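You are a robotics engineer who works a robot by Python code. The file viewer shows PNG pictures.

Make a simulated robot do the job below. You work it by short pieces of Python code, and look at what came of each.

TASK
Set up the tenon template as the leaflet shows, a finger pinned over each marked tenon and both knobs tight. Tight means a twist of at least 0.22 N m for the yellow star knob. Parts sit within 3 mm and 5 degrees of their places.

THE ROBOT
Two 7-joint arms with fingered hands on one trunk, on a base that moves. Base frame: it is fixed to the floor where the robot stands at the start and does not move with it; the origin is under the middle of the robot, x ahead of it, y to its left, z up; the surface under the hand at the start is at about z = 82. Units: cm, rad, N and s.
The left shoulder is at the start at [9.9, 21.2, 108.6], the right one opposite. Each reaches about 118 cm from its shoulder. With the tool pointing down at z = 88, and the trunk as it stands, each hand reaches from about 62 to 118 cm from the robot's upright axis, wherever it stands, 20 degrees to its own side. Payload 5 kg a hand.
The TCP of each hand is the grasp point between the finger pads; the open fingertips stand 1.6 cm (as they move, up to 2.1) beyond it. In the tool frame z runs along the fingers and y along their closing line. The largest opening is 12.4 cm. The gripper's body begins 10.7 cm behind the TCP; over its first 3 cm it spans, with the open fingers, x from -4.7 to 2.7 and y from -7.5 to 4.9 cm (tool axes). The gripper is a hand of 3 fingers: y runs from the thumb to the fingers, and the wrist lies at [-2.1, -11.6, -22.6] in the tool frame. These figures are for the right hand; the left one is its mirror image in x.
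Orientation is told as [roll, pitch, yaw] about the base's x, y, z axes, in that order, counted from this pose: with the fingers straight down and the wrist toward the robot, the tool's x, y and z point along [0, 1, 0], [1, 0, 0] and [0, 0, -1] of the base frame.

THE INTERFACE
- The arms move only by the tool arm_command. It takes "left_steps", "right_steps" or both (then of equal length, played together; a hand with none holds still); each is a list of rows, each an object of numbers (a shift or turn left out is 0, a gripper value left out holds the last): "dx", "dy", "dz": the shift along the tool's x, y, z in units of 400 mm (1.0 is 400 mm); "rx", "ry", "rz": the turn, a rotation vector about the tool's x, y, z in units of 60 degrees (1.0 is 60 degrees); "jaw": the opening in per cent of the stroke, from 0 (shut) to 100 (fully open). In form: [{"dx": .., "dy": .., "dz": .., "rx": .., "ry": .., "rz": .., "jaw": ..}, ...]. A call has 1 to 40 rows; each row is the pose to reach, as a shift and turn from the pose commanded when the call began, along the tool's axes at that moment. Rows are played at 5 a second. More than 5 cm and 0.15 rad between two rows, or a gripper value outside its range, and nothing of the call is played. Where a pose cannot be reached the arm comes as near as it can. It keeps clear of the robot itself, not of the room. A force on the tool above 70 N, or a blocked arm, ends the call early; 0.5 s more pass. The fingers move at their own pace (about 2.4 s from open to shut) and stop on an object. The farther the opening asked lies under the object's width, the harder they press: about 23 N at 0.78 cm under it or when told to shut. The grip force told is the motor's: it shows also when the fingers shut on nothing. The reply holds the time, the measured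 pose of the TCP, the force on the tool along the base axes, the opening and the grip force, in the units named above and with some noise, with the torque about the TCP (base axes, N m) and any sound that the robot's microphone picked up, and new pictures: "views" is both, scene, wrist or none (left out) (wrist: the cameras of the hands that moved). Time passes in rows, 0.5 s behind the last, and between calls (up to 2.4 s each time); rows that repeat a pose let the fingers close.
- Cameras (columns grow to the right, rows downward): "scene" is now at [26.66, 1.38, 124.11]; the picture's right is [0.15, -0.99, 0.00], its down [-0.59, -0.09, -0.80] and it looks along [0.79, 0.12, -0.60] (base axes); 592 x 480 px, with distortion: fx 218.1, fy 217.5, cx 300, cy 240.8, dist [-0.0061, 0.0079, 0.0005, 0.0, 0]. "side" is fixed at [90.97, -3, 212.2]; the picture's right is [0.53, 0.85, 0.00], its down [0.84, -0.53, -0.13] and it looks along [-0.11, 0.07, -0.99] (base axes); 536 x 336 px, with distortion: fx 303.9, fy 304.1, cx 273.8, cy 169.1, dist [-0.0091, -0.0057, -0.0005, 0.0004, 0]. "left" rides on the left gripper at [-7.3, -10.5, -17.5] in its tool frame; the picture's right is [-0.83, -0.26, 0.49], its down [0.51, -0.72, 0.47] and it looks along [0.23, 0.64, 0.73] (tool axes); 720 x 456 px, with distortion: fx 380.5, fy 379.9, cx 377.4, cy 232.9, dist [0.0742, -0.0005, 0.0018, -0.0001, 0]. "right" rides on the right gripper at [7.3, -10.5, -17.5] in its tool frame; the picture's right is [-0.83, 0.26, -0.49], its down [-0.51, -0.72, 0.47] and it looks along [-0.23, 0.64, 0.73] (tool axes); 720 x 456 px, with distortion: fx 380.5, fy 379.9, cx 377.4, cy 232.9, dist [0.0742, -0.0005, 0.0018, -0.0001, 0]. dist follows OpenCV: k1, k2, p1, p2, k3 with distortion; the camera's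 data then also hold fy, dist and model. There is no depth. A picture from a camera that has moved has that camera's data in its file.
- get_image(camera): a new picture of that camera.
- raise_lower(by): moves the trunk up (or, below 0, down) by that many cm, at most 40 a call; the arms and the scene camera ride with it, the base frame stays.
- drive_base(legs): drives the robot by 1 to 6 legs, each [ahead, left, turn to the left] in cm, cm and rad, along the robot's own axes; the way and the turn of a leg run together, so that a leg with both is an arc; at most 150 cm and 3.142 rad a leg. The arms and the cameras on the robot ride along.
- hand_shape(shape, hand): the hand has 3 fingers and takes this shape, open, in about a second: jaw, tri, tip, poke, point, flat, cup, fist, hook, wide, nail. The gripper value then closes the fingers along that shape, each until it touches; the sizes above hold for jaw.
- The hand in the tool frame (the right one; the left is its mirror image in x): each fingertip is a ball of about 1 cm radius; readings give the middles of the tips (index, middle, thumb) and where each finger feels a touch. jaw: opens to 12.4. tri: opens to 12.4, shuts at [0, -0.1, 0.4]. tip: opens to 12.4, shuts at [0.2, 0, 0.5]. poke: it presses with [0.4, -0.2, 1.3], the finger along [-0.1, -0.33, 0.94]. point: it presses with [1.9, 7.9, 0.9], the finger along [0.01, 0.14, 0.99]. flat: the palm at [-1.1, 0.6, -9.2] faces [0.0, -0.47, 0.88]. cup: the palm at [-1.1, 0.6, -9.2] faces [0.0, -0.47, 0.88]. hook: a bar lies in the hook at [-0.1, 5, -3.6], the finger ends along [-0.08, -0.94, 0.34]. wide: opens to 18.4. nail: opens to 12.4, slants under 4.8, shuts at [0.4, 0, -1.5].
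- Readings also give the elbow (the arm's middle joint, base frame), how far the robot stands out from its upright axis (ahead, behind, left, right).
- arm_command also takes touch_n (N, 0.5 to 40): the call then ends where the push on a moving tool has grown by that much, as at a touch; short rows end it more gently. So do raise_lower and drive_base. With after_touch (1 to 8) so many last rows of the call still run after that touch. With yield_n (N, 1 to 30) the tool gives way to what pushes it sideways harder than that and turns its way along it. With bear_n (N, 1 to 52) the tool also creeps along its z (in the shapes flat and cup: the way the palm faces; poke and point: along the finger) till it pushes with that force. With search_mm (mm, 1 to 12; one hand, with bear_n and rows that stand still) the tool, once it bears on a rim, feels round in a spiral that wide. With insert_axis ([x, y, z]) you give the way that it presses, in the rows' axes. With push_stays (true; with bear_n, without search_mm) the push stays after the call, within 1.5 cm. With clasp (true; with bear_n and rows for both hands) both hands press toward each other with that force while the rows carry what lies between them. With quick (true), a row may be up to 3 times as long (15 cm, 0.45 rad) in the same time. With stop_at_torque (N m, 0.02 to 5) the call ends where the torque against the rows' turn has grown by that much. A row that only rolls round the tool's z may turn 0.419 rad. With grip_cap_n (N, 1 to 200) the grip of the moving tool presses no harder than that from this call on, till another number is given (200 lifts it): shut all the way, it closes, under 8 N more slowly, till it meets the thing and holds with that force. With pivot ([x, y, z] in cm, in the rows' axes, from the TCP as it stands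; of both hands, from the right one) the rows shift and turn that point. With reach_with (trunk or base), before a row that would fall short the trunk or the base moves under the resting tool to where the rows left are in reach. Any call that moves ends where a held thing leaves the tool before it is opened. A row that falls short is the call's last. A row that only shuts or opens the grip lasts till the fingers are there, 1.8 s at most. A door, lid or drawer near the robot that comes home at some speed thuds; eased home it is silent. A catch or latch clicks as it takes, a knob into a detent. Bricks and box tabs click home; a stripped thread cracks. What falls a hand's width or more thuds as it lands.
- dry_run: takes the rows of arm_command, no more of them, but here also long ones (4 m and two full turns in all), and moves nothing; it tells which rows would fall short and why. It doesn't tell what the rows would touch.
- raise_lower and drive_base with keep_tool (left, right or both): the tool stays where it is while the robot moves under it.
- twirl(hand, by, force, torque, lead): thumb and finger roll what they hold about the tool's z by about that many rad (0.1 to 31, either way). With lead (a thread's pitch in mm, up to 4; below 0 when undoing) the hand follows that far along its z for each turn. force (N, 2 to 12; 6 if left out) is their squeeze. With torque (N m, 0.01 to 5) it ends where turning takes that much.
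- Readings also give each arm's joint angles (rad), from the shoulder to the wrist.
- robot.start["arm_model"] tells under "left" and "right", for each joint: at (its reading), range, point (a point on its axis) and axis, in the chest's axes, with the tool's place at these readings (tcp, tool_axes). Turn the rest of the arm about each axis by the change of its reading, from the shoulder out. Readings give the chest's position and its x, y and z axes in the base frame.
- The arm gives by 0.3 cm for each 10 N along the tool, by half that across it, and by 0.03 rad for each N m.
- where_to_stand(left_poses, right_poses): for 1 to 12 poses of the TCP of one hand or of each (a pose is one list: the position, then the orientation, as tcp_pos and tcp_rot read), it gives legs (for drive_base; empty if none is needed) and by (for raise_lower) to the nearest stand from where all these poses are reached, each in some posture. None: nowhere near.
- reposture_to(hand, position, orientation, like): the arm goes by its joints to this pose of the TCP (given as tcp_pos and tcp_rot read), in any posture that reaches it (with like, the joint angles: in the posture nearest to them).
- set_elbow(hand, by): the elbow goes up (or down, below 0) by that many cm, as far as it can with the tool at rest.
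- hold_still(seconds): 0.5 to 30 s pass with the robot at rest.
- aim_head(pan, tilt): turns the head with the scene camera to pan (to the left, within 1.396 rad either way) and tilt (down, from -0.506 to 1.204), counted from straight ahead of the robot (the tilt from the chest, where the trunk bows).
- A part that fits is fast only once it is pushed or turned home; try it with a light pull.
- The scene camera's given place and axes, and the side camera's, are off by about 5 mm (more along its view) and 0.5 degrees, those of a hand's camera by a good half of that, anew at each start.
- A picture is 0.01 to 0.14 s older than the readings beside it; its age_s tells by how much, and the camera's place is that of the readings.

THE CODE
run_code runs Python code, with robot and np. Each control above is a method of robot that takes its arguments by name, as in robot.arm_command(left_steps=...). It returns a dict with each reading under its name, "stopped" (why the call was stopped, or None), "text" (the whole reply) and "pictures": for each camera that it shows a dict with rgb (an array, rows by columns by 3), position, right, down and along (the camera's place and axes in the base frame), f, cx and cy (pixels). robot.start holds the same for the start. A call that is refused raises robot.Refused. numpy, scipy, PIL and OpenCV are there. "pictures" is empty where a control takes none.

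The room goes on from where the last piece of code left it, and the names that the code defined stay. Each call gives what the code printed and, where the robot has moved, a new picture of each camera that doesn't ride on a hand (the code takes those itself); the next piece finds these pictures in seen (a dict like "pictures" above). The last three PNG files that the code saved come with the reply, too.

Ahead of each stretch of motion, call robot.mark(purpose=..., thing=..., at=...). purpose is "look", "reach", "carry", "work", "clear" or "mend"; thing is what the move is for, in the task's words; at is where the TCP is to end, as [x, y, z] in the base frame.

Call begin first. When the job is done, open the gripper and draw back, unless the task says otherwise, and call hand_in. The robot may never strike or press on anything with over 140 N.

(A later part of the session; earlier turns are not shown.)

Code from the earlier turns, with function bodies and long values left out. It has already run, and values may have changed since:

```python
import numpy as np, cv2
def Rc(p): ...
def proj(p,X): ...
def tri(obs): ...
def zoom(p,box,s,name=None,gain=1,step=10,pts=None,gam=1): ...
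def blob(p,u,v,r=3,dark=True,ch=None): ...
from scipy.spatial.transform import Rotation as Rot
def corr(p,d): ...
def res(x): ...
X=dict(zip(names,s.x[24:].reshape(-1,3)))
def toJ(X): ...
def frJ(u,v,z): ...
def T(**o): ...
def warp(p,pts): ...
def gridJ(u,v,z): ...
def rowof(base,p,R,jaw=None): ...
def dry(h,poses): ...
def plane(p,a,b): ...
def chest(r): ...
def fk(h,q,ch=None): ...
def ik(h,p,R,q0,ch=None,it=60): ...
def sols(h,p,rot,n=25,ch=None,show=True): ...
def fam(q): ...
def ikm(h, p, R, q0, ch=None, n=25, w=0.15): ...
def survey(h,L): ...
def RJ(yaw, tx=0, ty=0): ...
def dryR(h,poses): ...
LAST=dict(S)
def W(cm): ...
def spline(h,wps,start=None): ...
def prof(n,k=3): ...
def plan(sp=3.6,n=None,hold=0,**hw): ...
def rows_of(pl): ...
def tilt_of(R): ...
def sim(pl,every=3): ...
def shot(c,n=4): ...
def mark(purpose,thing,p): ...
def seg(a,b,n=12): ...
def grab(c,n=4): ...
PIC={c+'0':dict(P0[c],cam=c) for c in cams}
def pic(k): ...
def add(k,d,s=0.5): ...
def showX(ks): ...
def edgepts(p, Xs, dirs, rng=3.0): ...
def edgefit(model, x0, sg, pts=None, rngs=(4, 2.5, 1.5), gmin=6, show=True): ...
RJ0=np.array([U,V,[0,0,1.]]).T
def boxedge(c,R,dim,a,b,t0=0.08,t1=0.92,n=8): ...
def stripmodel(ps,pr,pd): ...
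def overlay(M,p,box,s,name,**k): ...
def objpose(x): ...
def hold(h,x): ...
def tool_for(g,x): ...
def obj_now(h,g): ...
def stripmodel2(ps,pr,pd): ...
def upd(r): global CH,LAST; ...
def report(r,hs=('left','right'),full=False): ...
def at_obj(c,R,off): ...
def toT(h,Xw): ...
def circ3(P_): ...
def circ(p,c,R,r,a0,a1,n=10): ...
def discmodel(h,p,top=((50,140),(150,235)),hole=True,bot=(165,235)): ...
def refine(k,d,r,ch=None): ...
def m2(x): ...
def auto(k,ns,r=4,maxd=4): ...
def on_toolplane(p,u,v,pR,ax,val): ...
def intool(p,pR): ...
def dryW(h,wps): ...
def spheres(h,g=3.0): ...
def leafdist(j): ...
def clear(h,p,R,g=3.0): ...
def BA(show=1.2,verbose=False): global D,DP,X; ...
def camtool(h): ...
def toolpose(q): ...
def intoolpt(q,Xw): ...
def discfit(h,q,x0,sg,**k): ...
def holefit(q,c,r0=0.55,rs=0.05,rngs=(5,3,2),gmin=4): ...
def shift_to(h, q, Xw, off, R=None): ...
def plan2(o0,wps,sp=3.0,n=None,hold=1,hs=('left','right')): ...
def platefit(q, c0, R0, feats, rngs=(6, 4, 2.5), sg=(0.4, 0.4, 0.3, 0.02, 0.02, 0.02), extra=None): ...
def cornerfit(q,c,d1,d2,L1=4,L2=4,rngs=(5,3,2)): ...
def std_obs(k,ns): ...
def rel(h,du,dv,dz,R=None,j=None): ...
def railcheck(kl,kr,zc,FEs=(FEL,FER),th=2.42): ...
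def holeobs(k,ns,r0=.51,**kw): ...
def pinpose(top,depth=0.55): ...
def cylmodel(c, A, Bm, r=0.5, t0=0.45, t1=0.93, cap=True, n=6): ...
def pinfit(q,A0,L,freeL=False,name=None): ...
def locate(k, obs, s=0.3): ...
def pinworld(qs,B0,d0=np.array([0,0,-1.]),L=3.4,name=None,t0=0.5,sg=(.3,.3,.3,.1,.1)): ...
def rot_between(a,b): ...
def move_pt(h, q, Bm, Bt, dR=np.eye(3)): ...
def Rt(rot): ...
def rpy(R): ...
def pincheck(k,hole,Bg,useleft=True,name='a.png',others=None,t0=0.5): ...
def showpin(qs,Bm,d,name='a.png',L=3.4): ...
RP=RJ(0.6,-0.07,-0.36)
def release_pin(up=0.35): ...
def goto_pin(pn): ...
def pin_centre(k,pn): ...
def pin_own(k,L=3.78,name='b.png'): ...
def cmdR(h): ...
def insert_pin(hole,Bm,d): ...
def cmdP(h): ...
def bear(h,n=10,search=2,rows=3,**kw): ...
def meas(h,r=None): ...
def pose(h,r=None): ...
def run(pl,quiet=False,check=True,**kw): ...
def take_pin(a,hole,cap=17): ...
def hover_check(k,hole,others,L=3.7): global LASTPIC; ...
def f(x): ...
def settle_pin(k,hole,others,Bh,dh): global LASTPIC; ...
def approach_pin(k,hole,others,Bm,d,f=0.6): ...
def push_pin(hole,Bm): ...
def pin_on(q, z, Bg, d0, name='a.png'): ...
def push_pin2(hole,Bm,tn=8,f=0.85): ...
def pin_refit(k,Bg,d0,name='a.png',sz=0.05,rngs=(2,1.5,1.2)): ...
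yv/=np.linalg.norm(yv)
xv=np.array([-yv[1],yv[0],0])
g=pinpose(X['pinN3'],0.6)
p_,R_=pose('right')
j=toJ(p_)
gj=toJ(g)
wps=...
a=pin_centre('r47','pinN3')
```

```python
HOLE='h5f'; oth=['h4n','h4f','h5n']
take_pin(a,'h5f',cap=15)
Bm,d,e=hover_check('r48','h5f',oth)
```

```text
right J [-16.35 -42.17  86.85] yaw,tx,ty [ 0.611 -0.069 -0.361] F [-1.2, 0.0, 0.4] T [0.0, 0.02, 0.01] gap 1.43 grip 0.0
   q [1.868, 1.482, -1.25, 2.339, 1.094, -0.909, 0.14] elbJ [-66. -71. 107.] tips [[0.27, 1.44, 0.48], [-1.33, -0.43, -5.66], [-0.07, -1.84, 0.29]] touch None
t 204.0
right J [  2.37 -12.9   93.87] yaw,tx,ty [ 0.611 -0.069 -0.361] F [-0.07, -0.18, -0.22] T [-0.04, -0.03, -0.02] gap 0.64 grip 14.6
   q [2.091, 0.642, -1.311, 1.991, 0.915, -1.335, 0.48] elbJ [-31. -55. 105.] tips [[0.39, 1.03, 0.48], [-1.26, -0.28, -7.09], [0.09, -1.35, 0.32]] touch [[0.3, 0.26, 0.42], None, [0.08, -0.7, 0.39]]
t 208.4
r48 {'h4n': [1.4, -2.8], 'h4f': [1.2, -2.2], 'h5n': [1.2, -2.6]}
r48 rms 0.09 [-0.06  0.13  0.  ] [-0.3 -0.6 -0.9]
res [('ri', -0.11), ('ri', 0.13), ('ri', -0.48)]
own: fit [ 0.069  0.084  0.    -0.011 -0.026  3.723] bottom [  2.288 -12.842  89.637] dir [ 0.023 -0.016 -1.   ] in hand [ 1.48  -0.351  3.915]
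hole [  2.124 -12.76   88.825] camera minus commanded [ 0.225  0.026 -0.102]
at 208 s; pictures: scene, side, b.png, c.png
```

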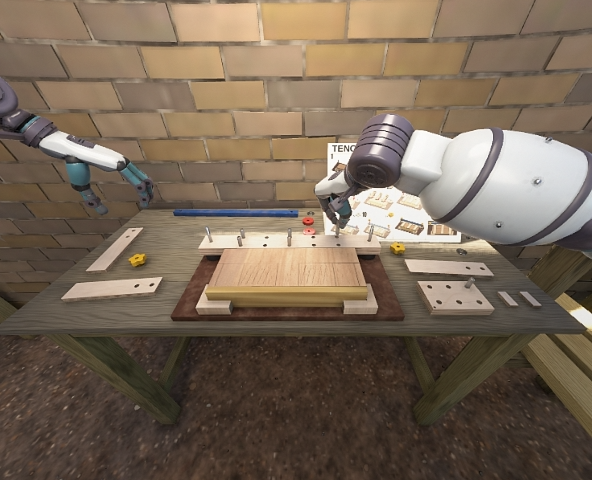

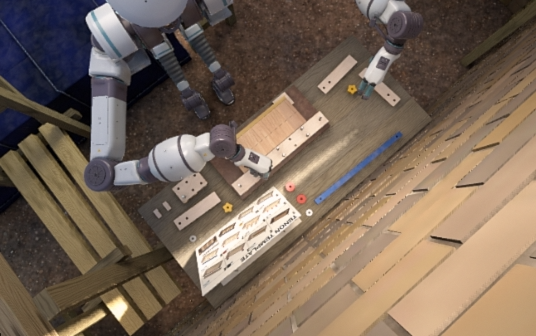

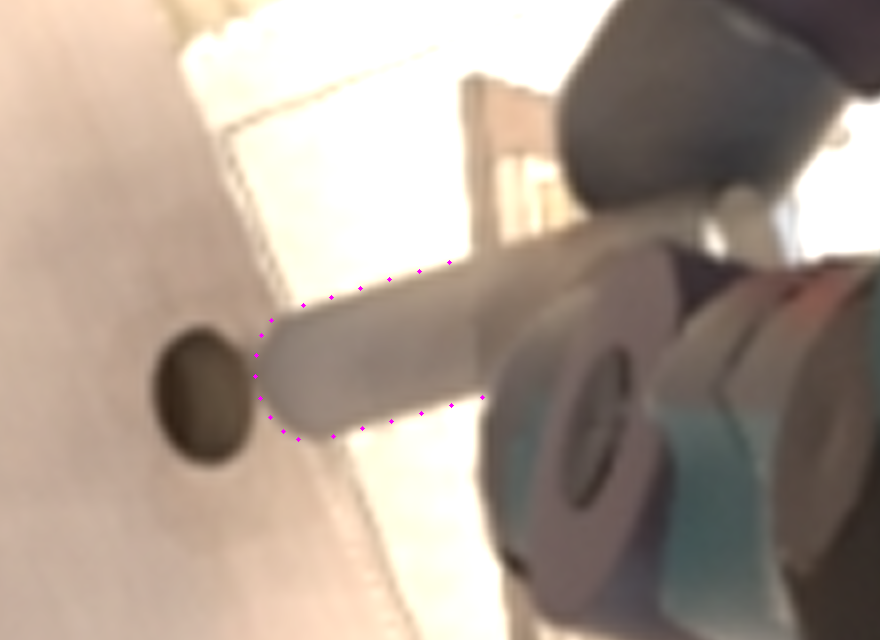

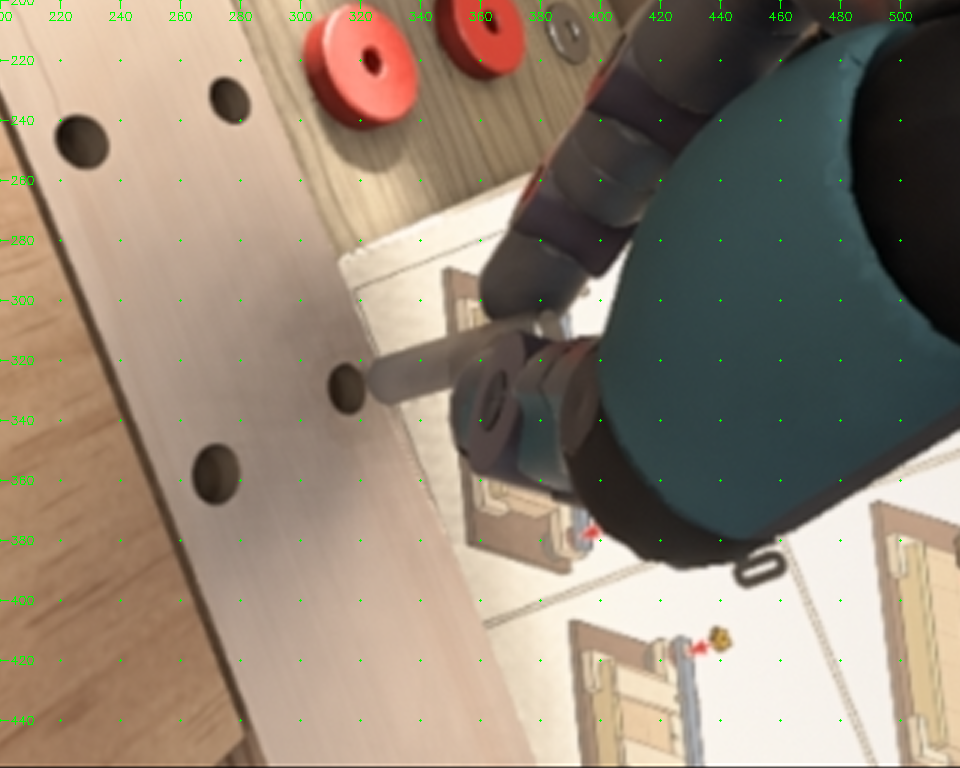

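```python
Bm,d=approach_pin('r48','h5f',oth,Bm,d)
print(LAST['right_fingertips'])
Bm,d=pin_refit('r48b',Bm,d,'b.png')
```

```text
r48b {'h4n': [3.0, -3.3], 'h4f': [2.4, -2.6], 'h5n': [2.3, -3.5]}
r48b rms 0.15 [-0.11  0.15 -0.05] [-0.2 -1.  -1.8]
need [ 0.044 -0.024 -0.308] dir [ 0.023 -0.013 -1.   ] e [ 0.179  0.04  -0.124]
[[0.39, 1.03, 0.48], [-1.26, -0.28, -7.09], [0.09, -1.35, 0.32]]
res [('ri', -0.1), ('ri', 0.12), ('ri', -0.06)]
need [ 0.035 -0.016 -0.307] dir [ 0.013 -0.018 -1.   ]
at 210 s; pictures: scene, side, a.png, b.png
```

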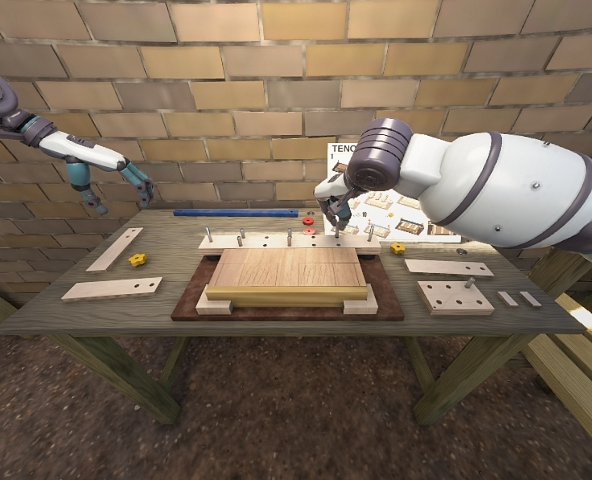

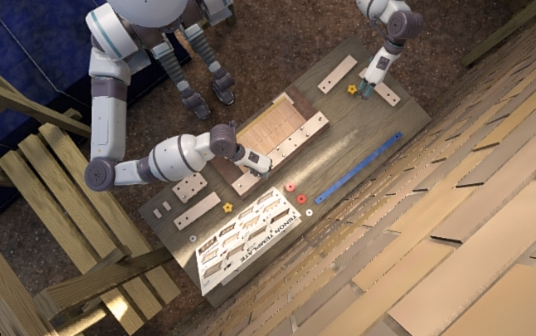

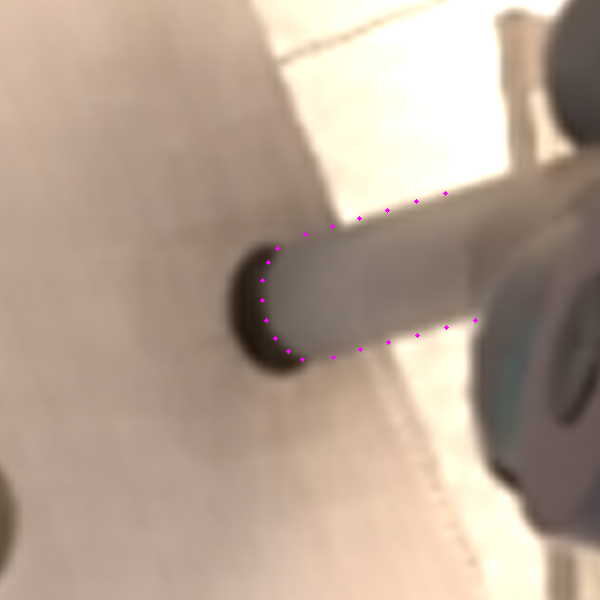

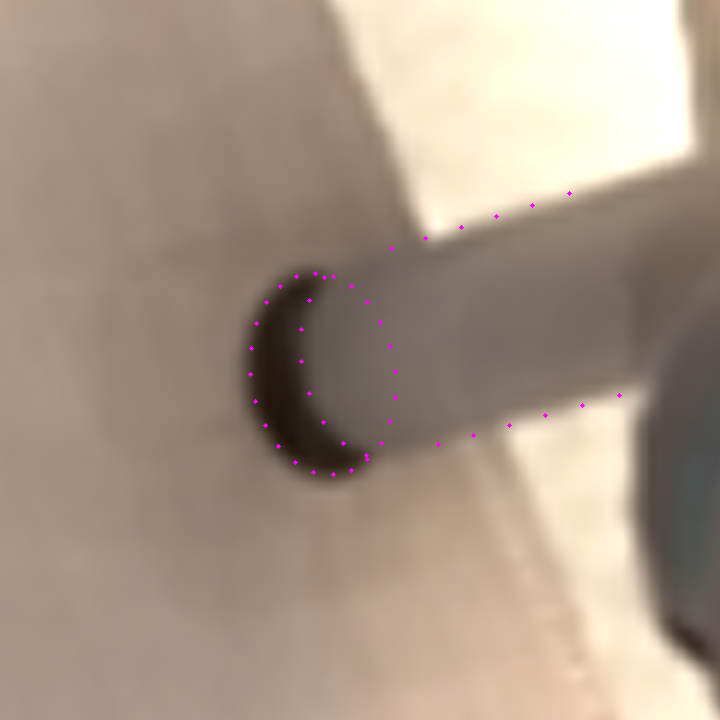

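```python
dep=push_pin2('h5f',Bm,tn=7,f=0.9)
PIC['r49']=grab('right'); zoom(PIC['r49'],(280,270,400,370),7,'c.png',step=0,gain=1.3)
```

```text
STOPPED: stopped in row 7 (right hand): the force on the tool changed by as much as was asked; the commanded pose now lies on the row's line, as far along as the tool got
right J [  2.03 -12.64  92.88] yaw,tx,ty [ 0.611 -0.069 -0.361] F [0.3, -0.3, 2.5] T [0.0, -0.02, 0.0] gap 0.63 grip 14.9
   q [2.093, 0.646, -1.328, 2.002, 0.906, -1.326, 0.494] elbJ [-31. -55. 105.] tips [[0.39, 1.03, 0.48], [-1.26, -0.28, -7.09], [0.09, -1.35, 0.32]] touch [[0.26, 0.3, 0.35], None, [0.12, -0.62, 0.4]]
t 211.4
depth 0.11
at 211 s; pictures: scene, side, c.png
```

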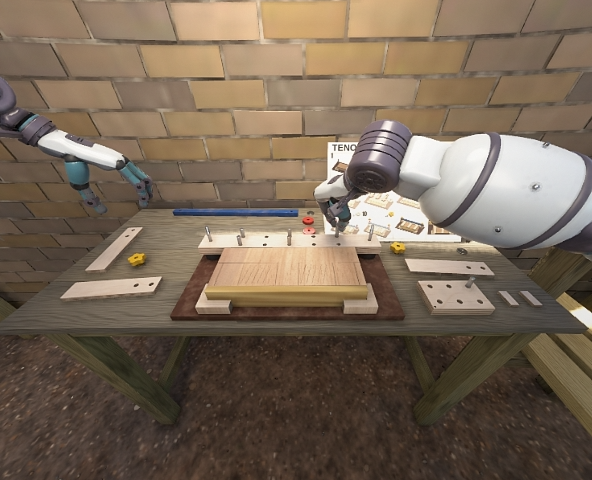

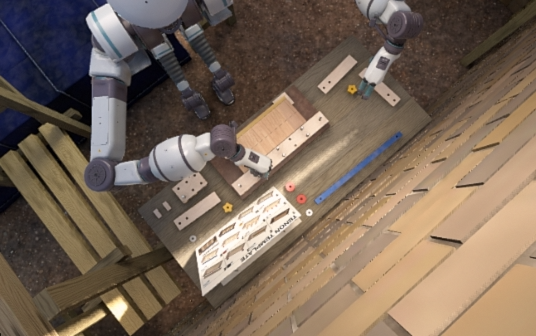

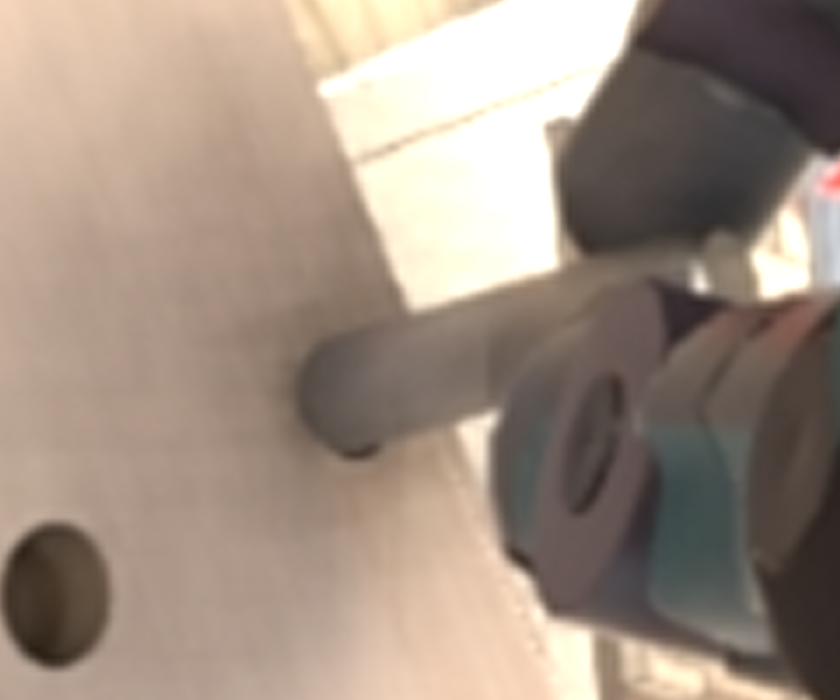

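```python
locate('r49',holeobs('r49',oth)); q=pic('r49'); pc,Rc_=toolpose(q)
B6,d6=pin_on(q,X['h5f'][2],X['h5f']+RJ0@np.array([-0.1,0.1,0]),d,'a.png')
print('need',toJ(X['h5f'])-toJ(B6),RJ0.T@d6,Rc_.T@(B6-pc),'e',RJ0.T@(pc-pose('right')[0]),toJ(pose('right')[0]),toJ(pc))
q0=pic('r48b'); print(toJ(toolpose(q0)[0]))
```

```text
r49 {'h4n': [2.2, -1.6], 'h4f': [1.8, -1.2], 'h5n': [1.7, -1.9]}
r49 rms 0.10 [-0.07  0.07 -0.06] [-0.1 -0.8 -1.1]
res [('ri', -0.07), ('ri', 0.05), ('ri', 0.04)]
need [ 0.242 -0.093  0.   ] [ 0.015 -0.02  -1.   ] [ 1.54  -0.438  3.678] e [0.062 0.049 0.07 ] [  2.033 -12.738  92.761] [  2.095 -12.689  92.831]
[  2.135 -12.71   93.334]
at 211 s; pictures: scene, side, a.png
```

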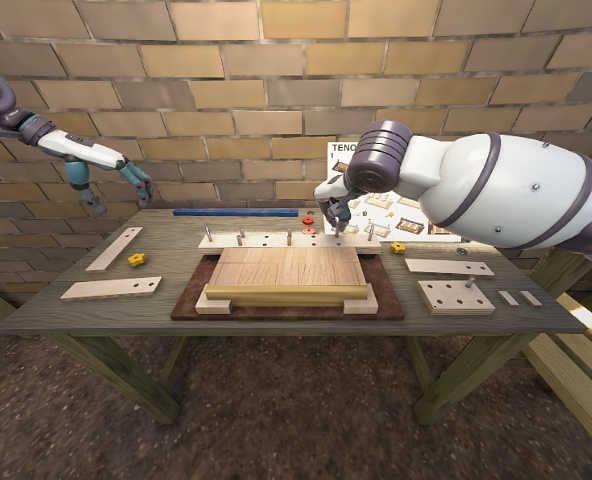

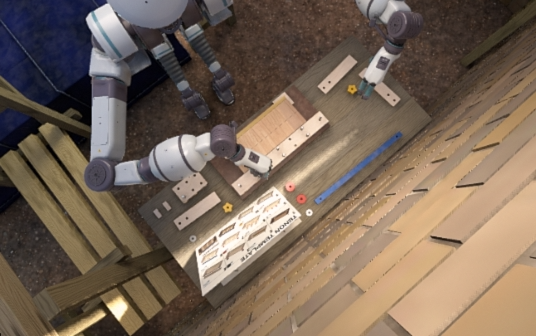

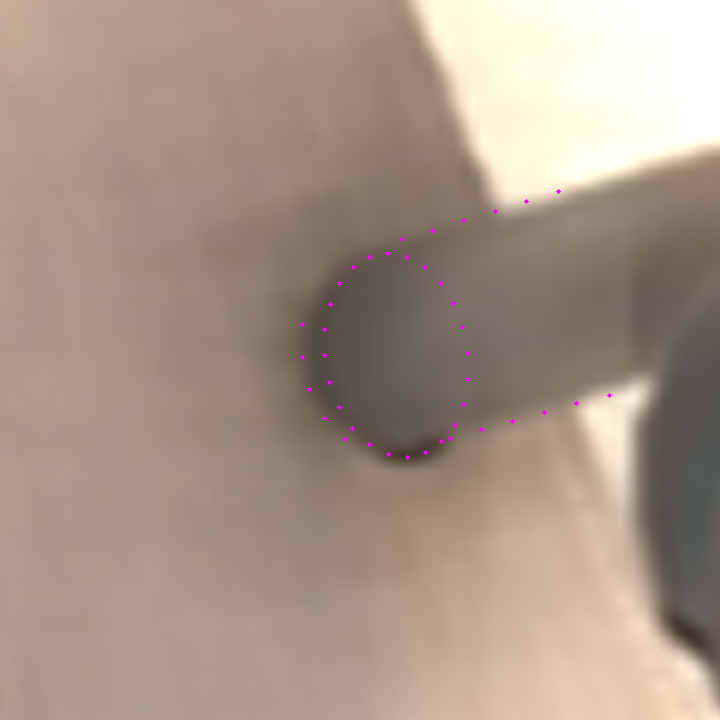

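```python
mark('mend','pin',pose('right')[0]-[0,0,1.5])
def repush(du,dv,tn=7):
    pz=meas('right')[0][2]
    ps=[rel('right',du*f,dv*f,z,j=0.) for f,z in((.2,.2),(.8,.22),(1,.2),(1,.1),(1,-.1),(1,-.35),(1,-.65),(1,-.95),(1,-1.25),(1,-1.55),(1,-1.8),(1,-1.95),(1,-1.95))]
    run({'right':ps},touch_n=tn); print('depth %.2f'%(pz-meas('right')[0][2]))
repush(0.23,-0.09)
PIC['r50']=grab('right'); zoom(PIC['r50'],(280,270,400,370),7,'c.png',step=0,gain=1.3)
```

```text
STOPPED: stopped in row 13 (right hand): the force on the tool changed by as much as was asked; the commanded pose now lies on the row's line, as far along as the tool got
right J [  2.31 -12.84  91.3 ] yaw,tx,ty [ 0.611 -0.069 -0.361] F [0.0, -0.7, 1.3] T [-0.01, -0.01, 0.03] gap 0.63 grip 14.9
   q [2.068, 0.649, -1.333, 2.0, 0.88, -1.312, 0.494] elbJ [-31. -54. 104.] tips [[0.39, 1.03, 0.48], [-1.26, -0.28, -7.09], [0.09, -1.35, 0.32]] touch [[0.39, 0.3, 0.44], None, [0.13, -0.59, 0.39]]
t 214.6
depth 1.58
at 215 s; pictures: scene, side, c.png
```

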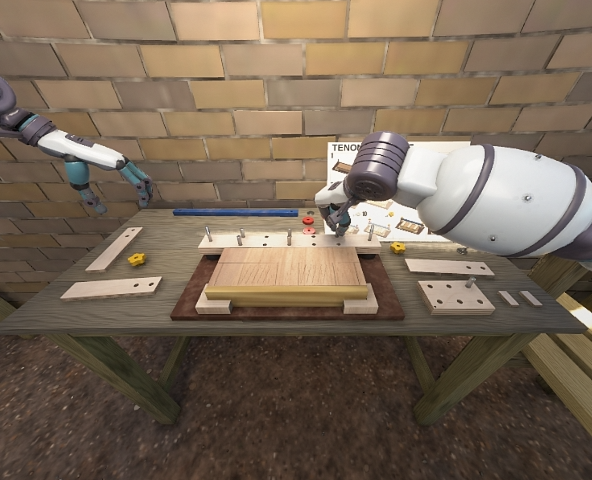

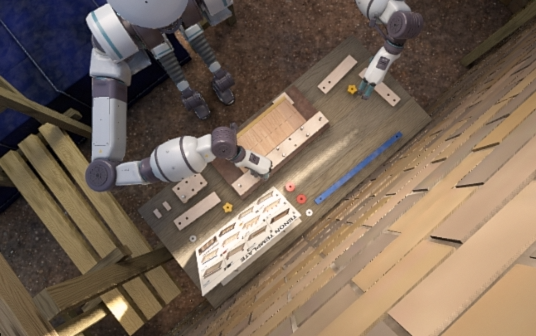

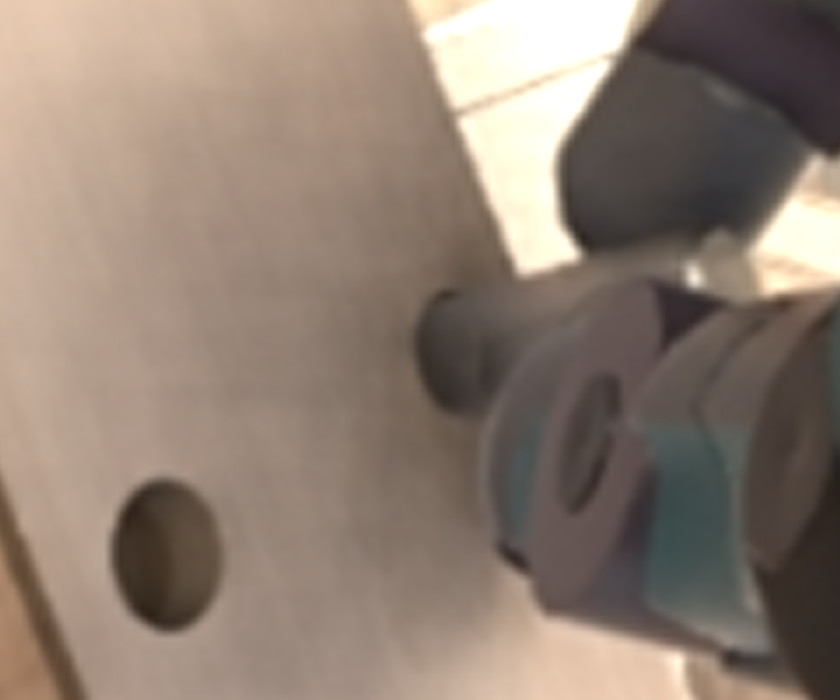

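```python
p_,R_=pose('right'); mark('clear','pin',p_+[0,0,5])
run({'right':[(p_+[0,0,0.05],R_,W(2.3))]*2},quiet=True); print(LAST['right_fingertips'],LAST['right_contact_force'])
g=pinpose(X['pinF3'],0.6); p_,R_=pose('right'); j=toJ(p_); gj=toJ(g)
wps=[(p_+[0,0,2.5],R_),(frJ(j[0]-3.5,j[1]-4,96.5),RP),(frJ(-8,-27,96),RP),(frJ(gj[0]+.3,gj[1]+1,92),RP),(g+[0,0,2.5],RP),(g,RP)]
mark('reach','pin',g)
run(plan(sp=4,right=wps,hold=2))
a=pin_centre('r51','pinF3')
```

```text
[[0.14, 2.12, 0.54], [-1.35, -0.4, -5.78], [0.03, -2.23, 0.35]] [-0.3, 0.4, -0.4]
right J [-11.96 -42.14  86.73] yaw,tx,ty [ 0.611 -0.069 -0.361] F [0.06, 0.51, -0.53] T [0.0, -0.01, -0.05] gap 2.4 grip 0.1
   q [1.874, 1.389, -1.246, 2.243, 1.096, -0.93, 0.113] elbJ [-62. -70. 106.] tips [[0.14, 2.12, 0.54], [-1.27, -0.5, -5.74], [0.03, -2.23, 0.35]] touch None
t 219.5
res [('ri', 0.1), ('ri', -0.11), ('ri', 0.01)]
pin point in hand [ 0.163 -0.088  0.321] shift seen [-0.018 -0.077  0.043]
at 220 s; pictures: scene, side, c.png
```

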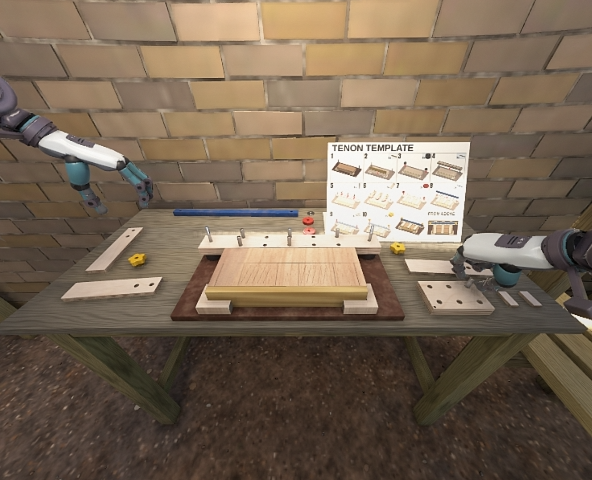

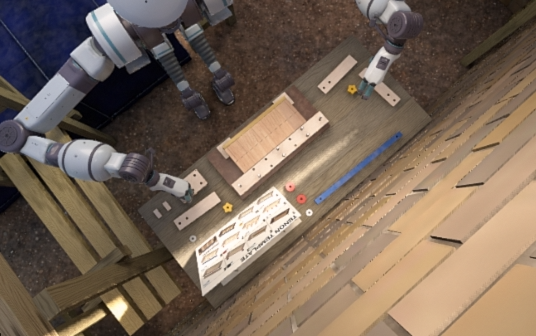

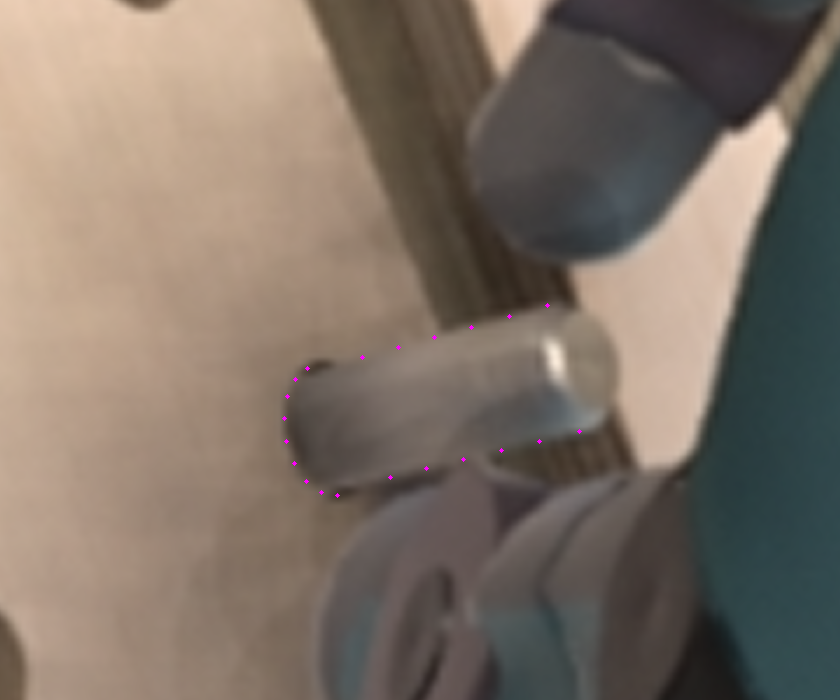

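```python
HOLE='h5n'; oth=['h4n','h4f']
take_pin(a,'h5n',cap=15)
Bm,d,e=hover_check('r52','h5n',oth+['h5n'])
```

```text
right J [-11.95 -42.13  86.73] yaw,tx,ty [ 0.611 -0.069 -0.361] F [-0.09, 0.1, 0.12] T [0.01, -0.05, -0.04] gap 0.75 grip 14.9
   q [1.874, 1.389, -1.246, 2.243, 1.096, -0.93, 0.113] elbJ [-62. -71. 106.] tips [[0.32, 1.03, 0.46], [-1.35, -0.39, -5.99], [-0.04, -1.52, 0.32]] touch [[0.24, 0.29, 0.43], None, [0.12, -0.78, 0.3]]
t 220.8
right J [ -1.26 -13.02  93.94] yaw,tx,ty [ 0.611 -0.069 -0.361] F [-0.08, -0.33, -0.24] T [0.03, 0.03, 0.0] gap 0.64 grip 14.7
   q [2.1, 0.677, -1.304, 2.089, 0.922, -1.377, 0.531] elbJ [-32. -55. 105.] tips [[0.46, 1.02, 0.55], [-1.31, -0.14, -7.05], [0.23, -1.37, 0.31]] touch [[0.42, 0.38, 0.46], None, [0.19, -0.65, 0.38]]
t 225.0
r52 {'h4n': [0.6, -1.4], 'h4f': [0.4, -1.1], 'h5n': [0.2, -1.2]}
r52 rms 0.10 [-0.02  0.07  0.01] [-0.3 -0.3 -0.8]
res [('ri', -0.12), ('ri', 0.14), ('ri', -0.56)]
own: fit [ 0.061  0.054  0.001 -0.014 -0.01   3.731] bottom [ -1.395 -12.822  89.669] dir [ 0.016  0.001 -1.   ] in hand [ 1.644 -0.287  3.92 ]
hole [ -1.476 -12.774  88.825] camera minus commanded [ 0.175 -0.113 -0.013]
at 225 s; pictures: scene, side, b.png, c.png
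```

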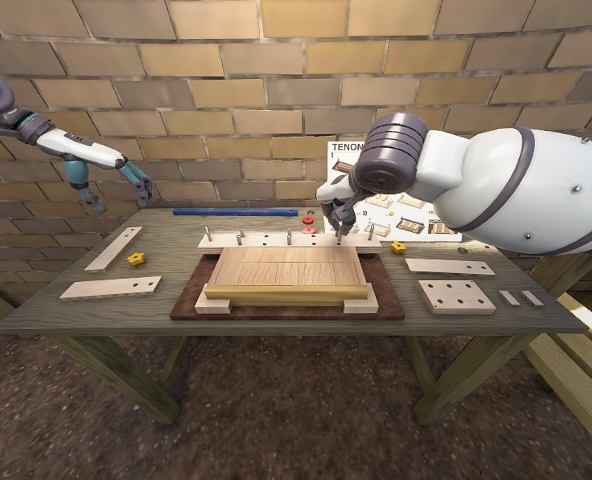

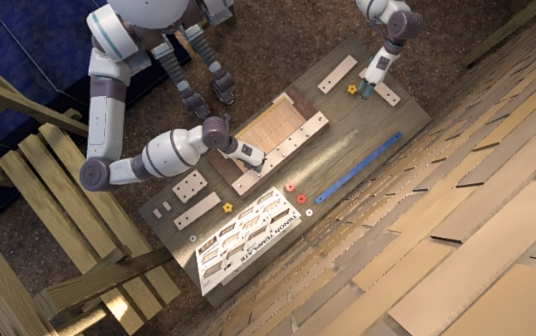

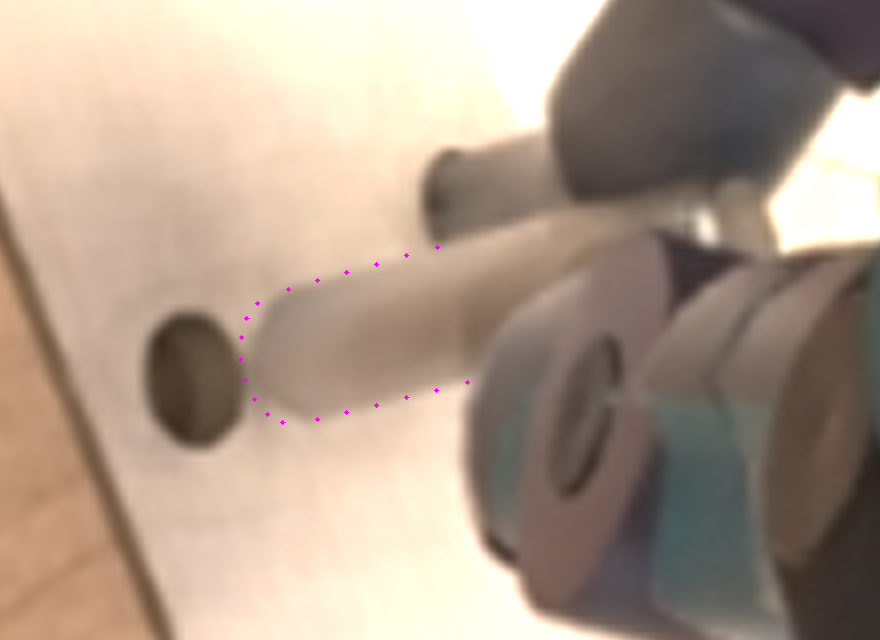

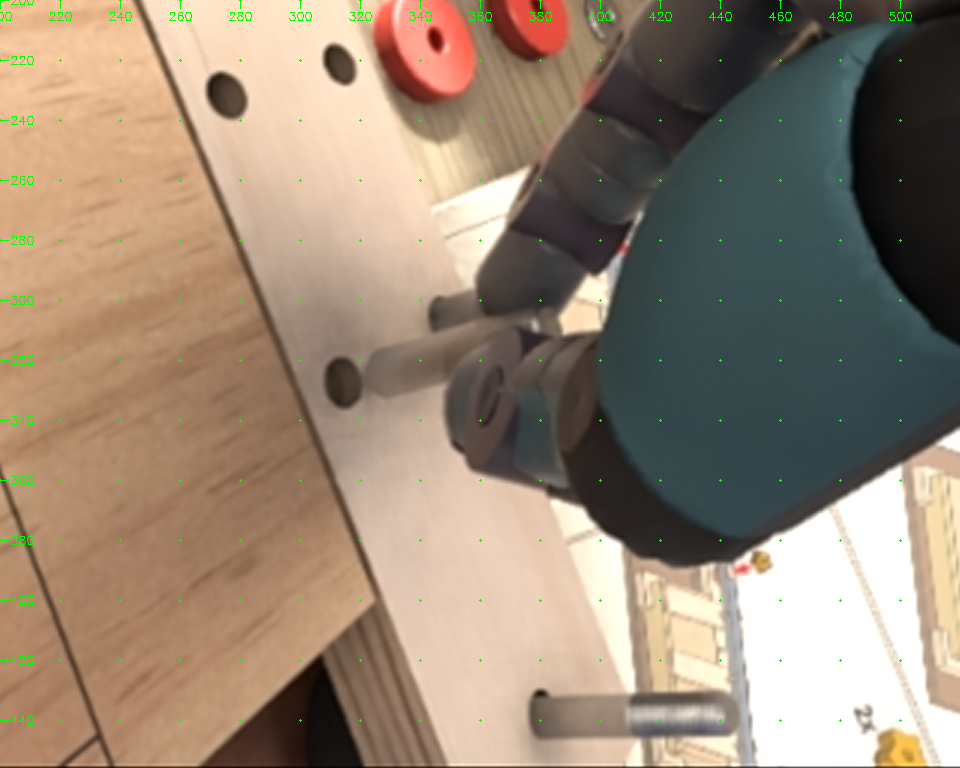

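```python
q=pic('r52'); ray=Bm-q['position']; ray/=np.linalg.norm(ray)
Bm=Bm+[0,0,0.09]-0.17*ray
Bm,d=approach_pin('r52','h5n',oth,Bm,d)
print(LAST['right_fingertips'])
Bm,d=pin_refit('r52b',Bm,d,'b.png')
```

```text
r52b {'h4n': [0.8, -2.5], 'h4f': [0.6, -1.9]}
r52b rms 0.11 [-0.04  0.13 -0.01] [-0.5 -0.3 -0.3]
need [ 0.132 -0.092 -0.379] dir [ 0.016  0.001 -1.   ] e [ 0.043 -0.02   0.036]
[[0.46, 1.02, 0.55], [-1.31, -0.14, -7.05], [0.36, -1.37, 0.28]]
res [('ri', -0.09), ('ri', 0.0), ('ri', -0.04)]
need [ 0.06  -0.173 -0.38 ] dir [ 0.022  0.026 -0.999]
at 226 s; pictures: scene, side, a.png, b.png
```

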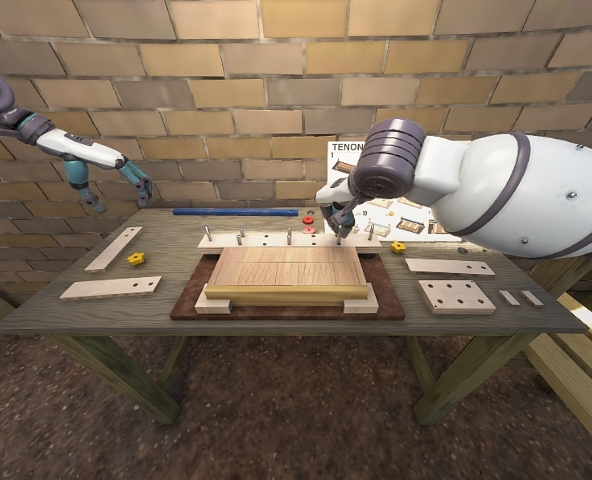

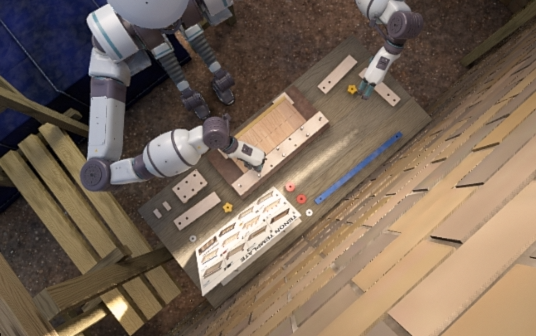

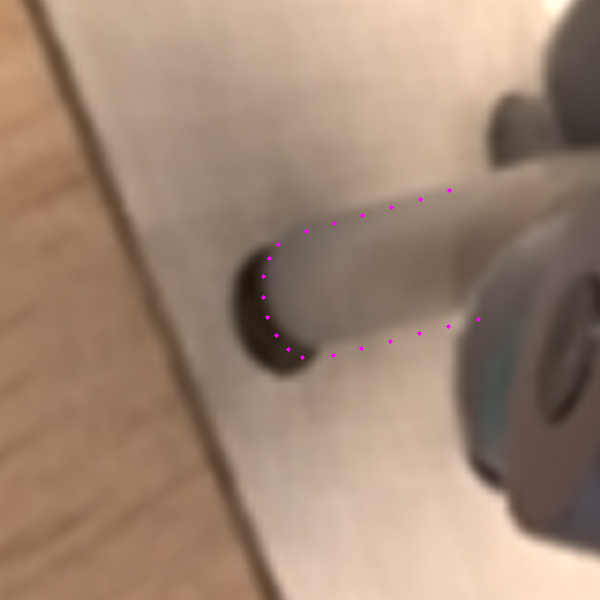

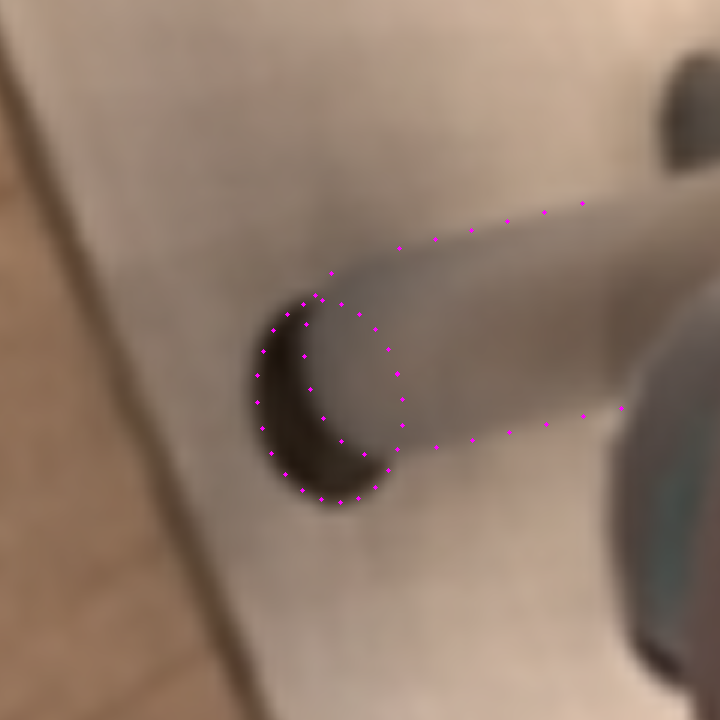

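```python
dep=push_pin2('h5n',Bm,tn=7,f=1.0)
PIC['r53']=grab('right'); zoom(PIC['r53'],(280,270,400,370),7,'c.png',step=0,gain=1.3)
```

```text
STOPPED: stopped in row 6 (right hand): the force on the tool changed by as much as was asked; the commanded pose now lies on the row's line, as far along as the tool got
right J [ -1.32 -13.1   92.84] yaw,tx,ty [ 0.611 -0.069 -0.361] F [0.1, -0.5, 2.4] T [0.02, 0.0, 0.0] gap 0.72 grip 14.7
   q [2.082, 0.684, -1.318, 2.091, 0.899, -1.36, 0.534] elbJ [-32. -56. 105.] tips [[0.28, 1.1, 0.49], [-1.31, -0.14, -7.05], [0.38, -1.28, 0.33]] touch [[0.31, 0.49, 0.43], None, [0.32, -0.53, 0.23]]
t 227.9
depth 0.03
at 228 s; pictures: scene, side, c.png
```

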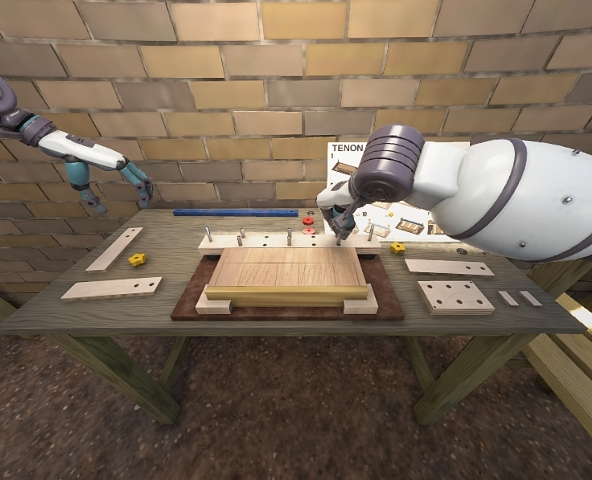

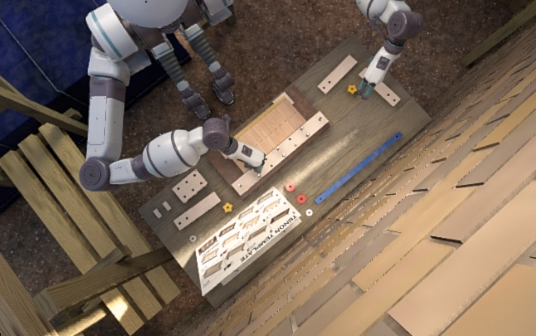

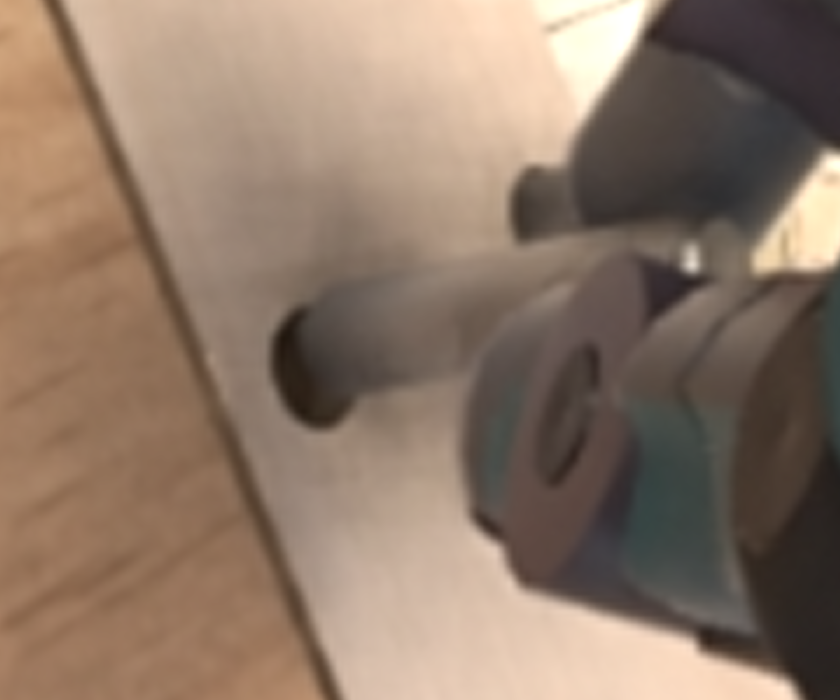

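```python
locate('r53',holeobs('r53',oth)); q=pic('r53'); pc,Rc_=toolpose(q)
B6,d6=pin_on(q,X['h5n'][2],X['h5n']+RJ0@np.array([0.3,0.25,0]),RJ0@np.array([0.06,0.06,-1]),'a.png')
print('need',toJ(X['h5n'])-toJ(B6),RJ0.T@d6,Rc_.T@(B6-pc),'e',RJ0.T@(pc-pose('right')[0]),toJ(pose('right')[0]),toJ(pc))
```

```text
r53 {'h4n': [2.4, -2.7], 'h4f': [2.1, -2.3]}
r53 rms 0.05 [-0.12  0.14 -0.02] [-0.6 -0.7 -0.2]
res [('ri', -0.36), ('ri', 0.09), ('ri', 0.09)]
need [ 0.064 -0.155  0.   ] [ 0.042  0.007 -1.003] [ 1.92  -0.229  3.584] e [ 0.087 -0.081  0.074] [ -1.363 -12.999  92.788] [ -1.276 -13.08   92.863]
at 228 s; pictures: scene, side, a.png
```

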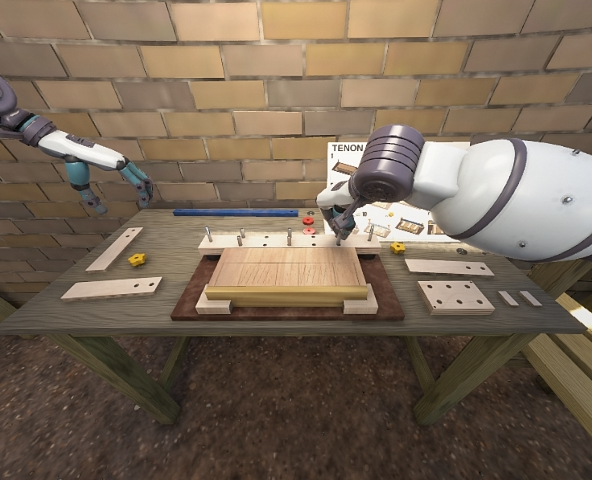

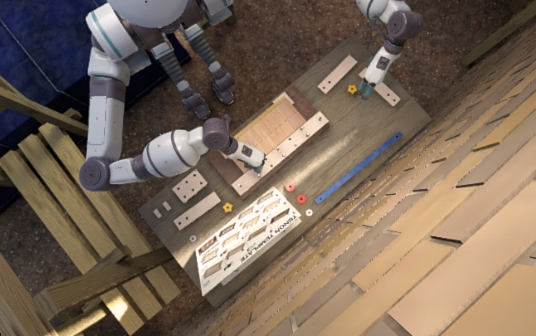

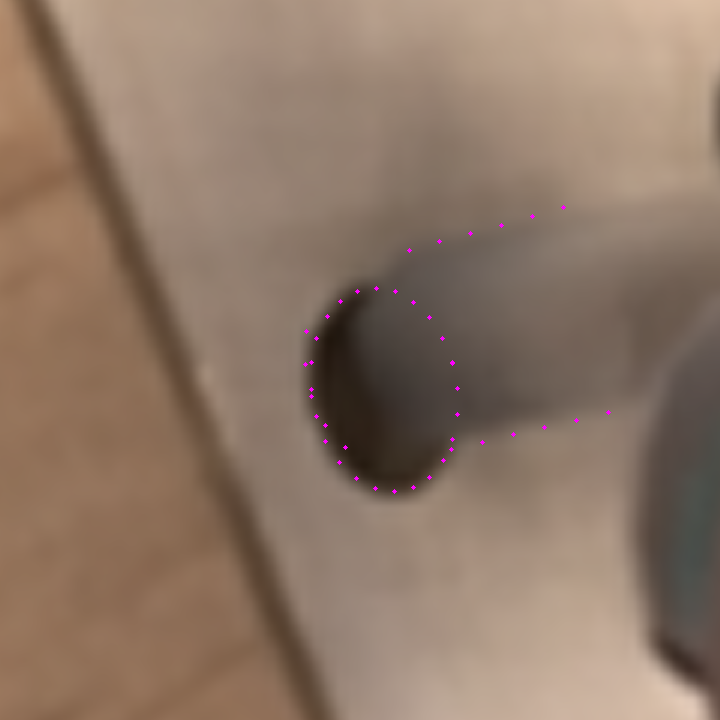

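```python
B6,d6=pin_refit('r53',X['h5n']+RJ0@np.array([0.285,0.1,0]),RJ0@np.array([0.06,0.02,-1]),'a.png',sz=0.005)
print(Rc_.T@(B6-pc))
```

```text
res [('ri', -0.11), ('ri', 0.11), ('ri', 0.02)]
need [-0.311 -0.112  0.   ] dir [ 0.064  0.046 -0.999]
[1.692 0.053 3.691]
at 228 s; pictures: a.png
```

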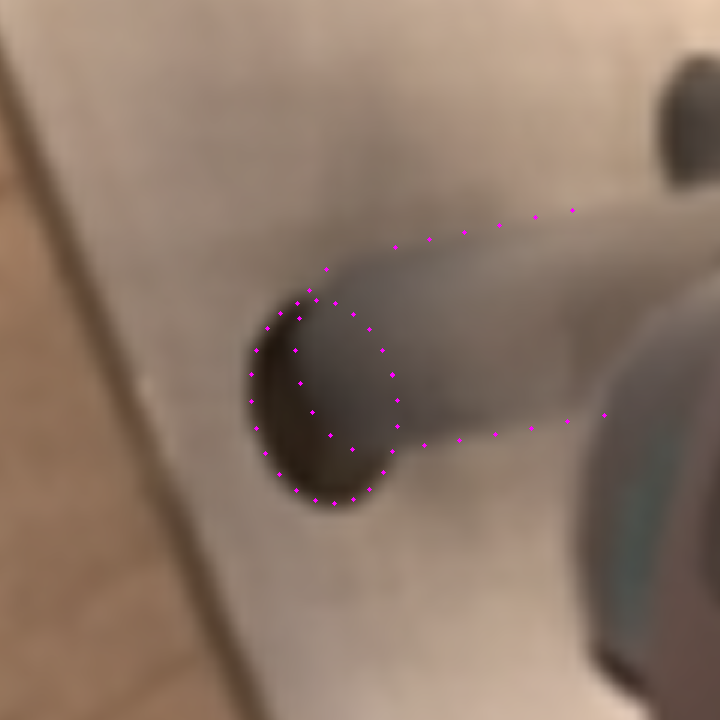

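```python
mark('mend','pin',pose('right')[0]-[0,0,1.5])
Bh=Rc_.T@(B6-pc); dh=Rc_.T@d6
ang=Rot.from_matrix(rot_between(d6,np.array([0,0,-1.]))).as_rotvec(); dR=Rot.from_rotvec(ang*0.6).as_matrix()
tg=move_pt('right',q,B6,X['h5n']+[0,0,0.2],dR)
p_,R_=pose('right')
run({'right':[(p_+[0,0,.2],R_,0.),(tg[0],tg[1],0.),(tg[0],tg[1],0.),(tg[0],tg[1],0.)]})
Bm,d=settle_pin('r54','h5n',oth,Bh,dh)
Bm,d=pin_refit('r54',Bm,d,'b.png',sz=0.02)
```

```text
right J [ -1.51 -12.94  92.98] yaw,tx,ty [ 0.61  -0.026 -0.361] F [-0.54, -0.08, -0.73] T [0.02, -0.05, 0.02] gap 0.6 grip 15.1
   q [2.098, 0.667, -1.319, 2.073, 0.937, -1.396, 0.517] elbJ [-32. -55. 105.] tips [[0.28, 1.1, 0.49], [-1.31, -0.14, -7.05], [0.27, -1.36, 0.35]] touch [[0.28, 0.52, 0.48], None, [0.34, -0.49, 0.37]]
t 228.8
r54 {'h4n': [-1.3, -1.3], 'h4f': [-1.3, -1.0]}
r54 rms 0.10 [ 0.07  0.07 -0.  ] [-0.3  0.7 -0.2]
need [ 0.063 -0.05  -0.133] dir [ 0.028  0.022 -1.001] e [ 0.016 -0.043  0.006]
res [('ri', 0.64), ('ri', 0.02), ('ri', -0.06)]
need [ 0.277  0.018 -0.133] dir [ 0.035  0.044 -1.   ]
at 229 s; pictures: scene, side, a.png, b.png
```

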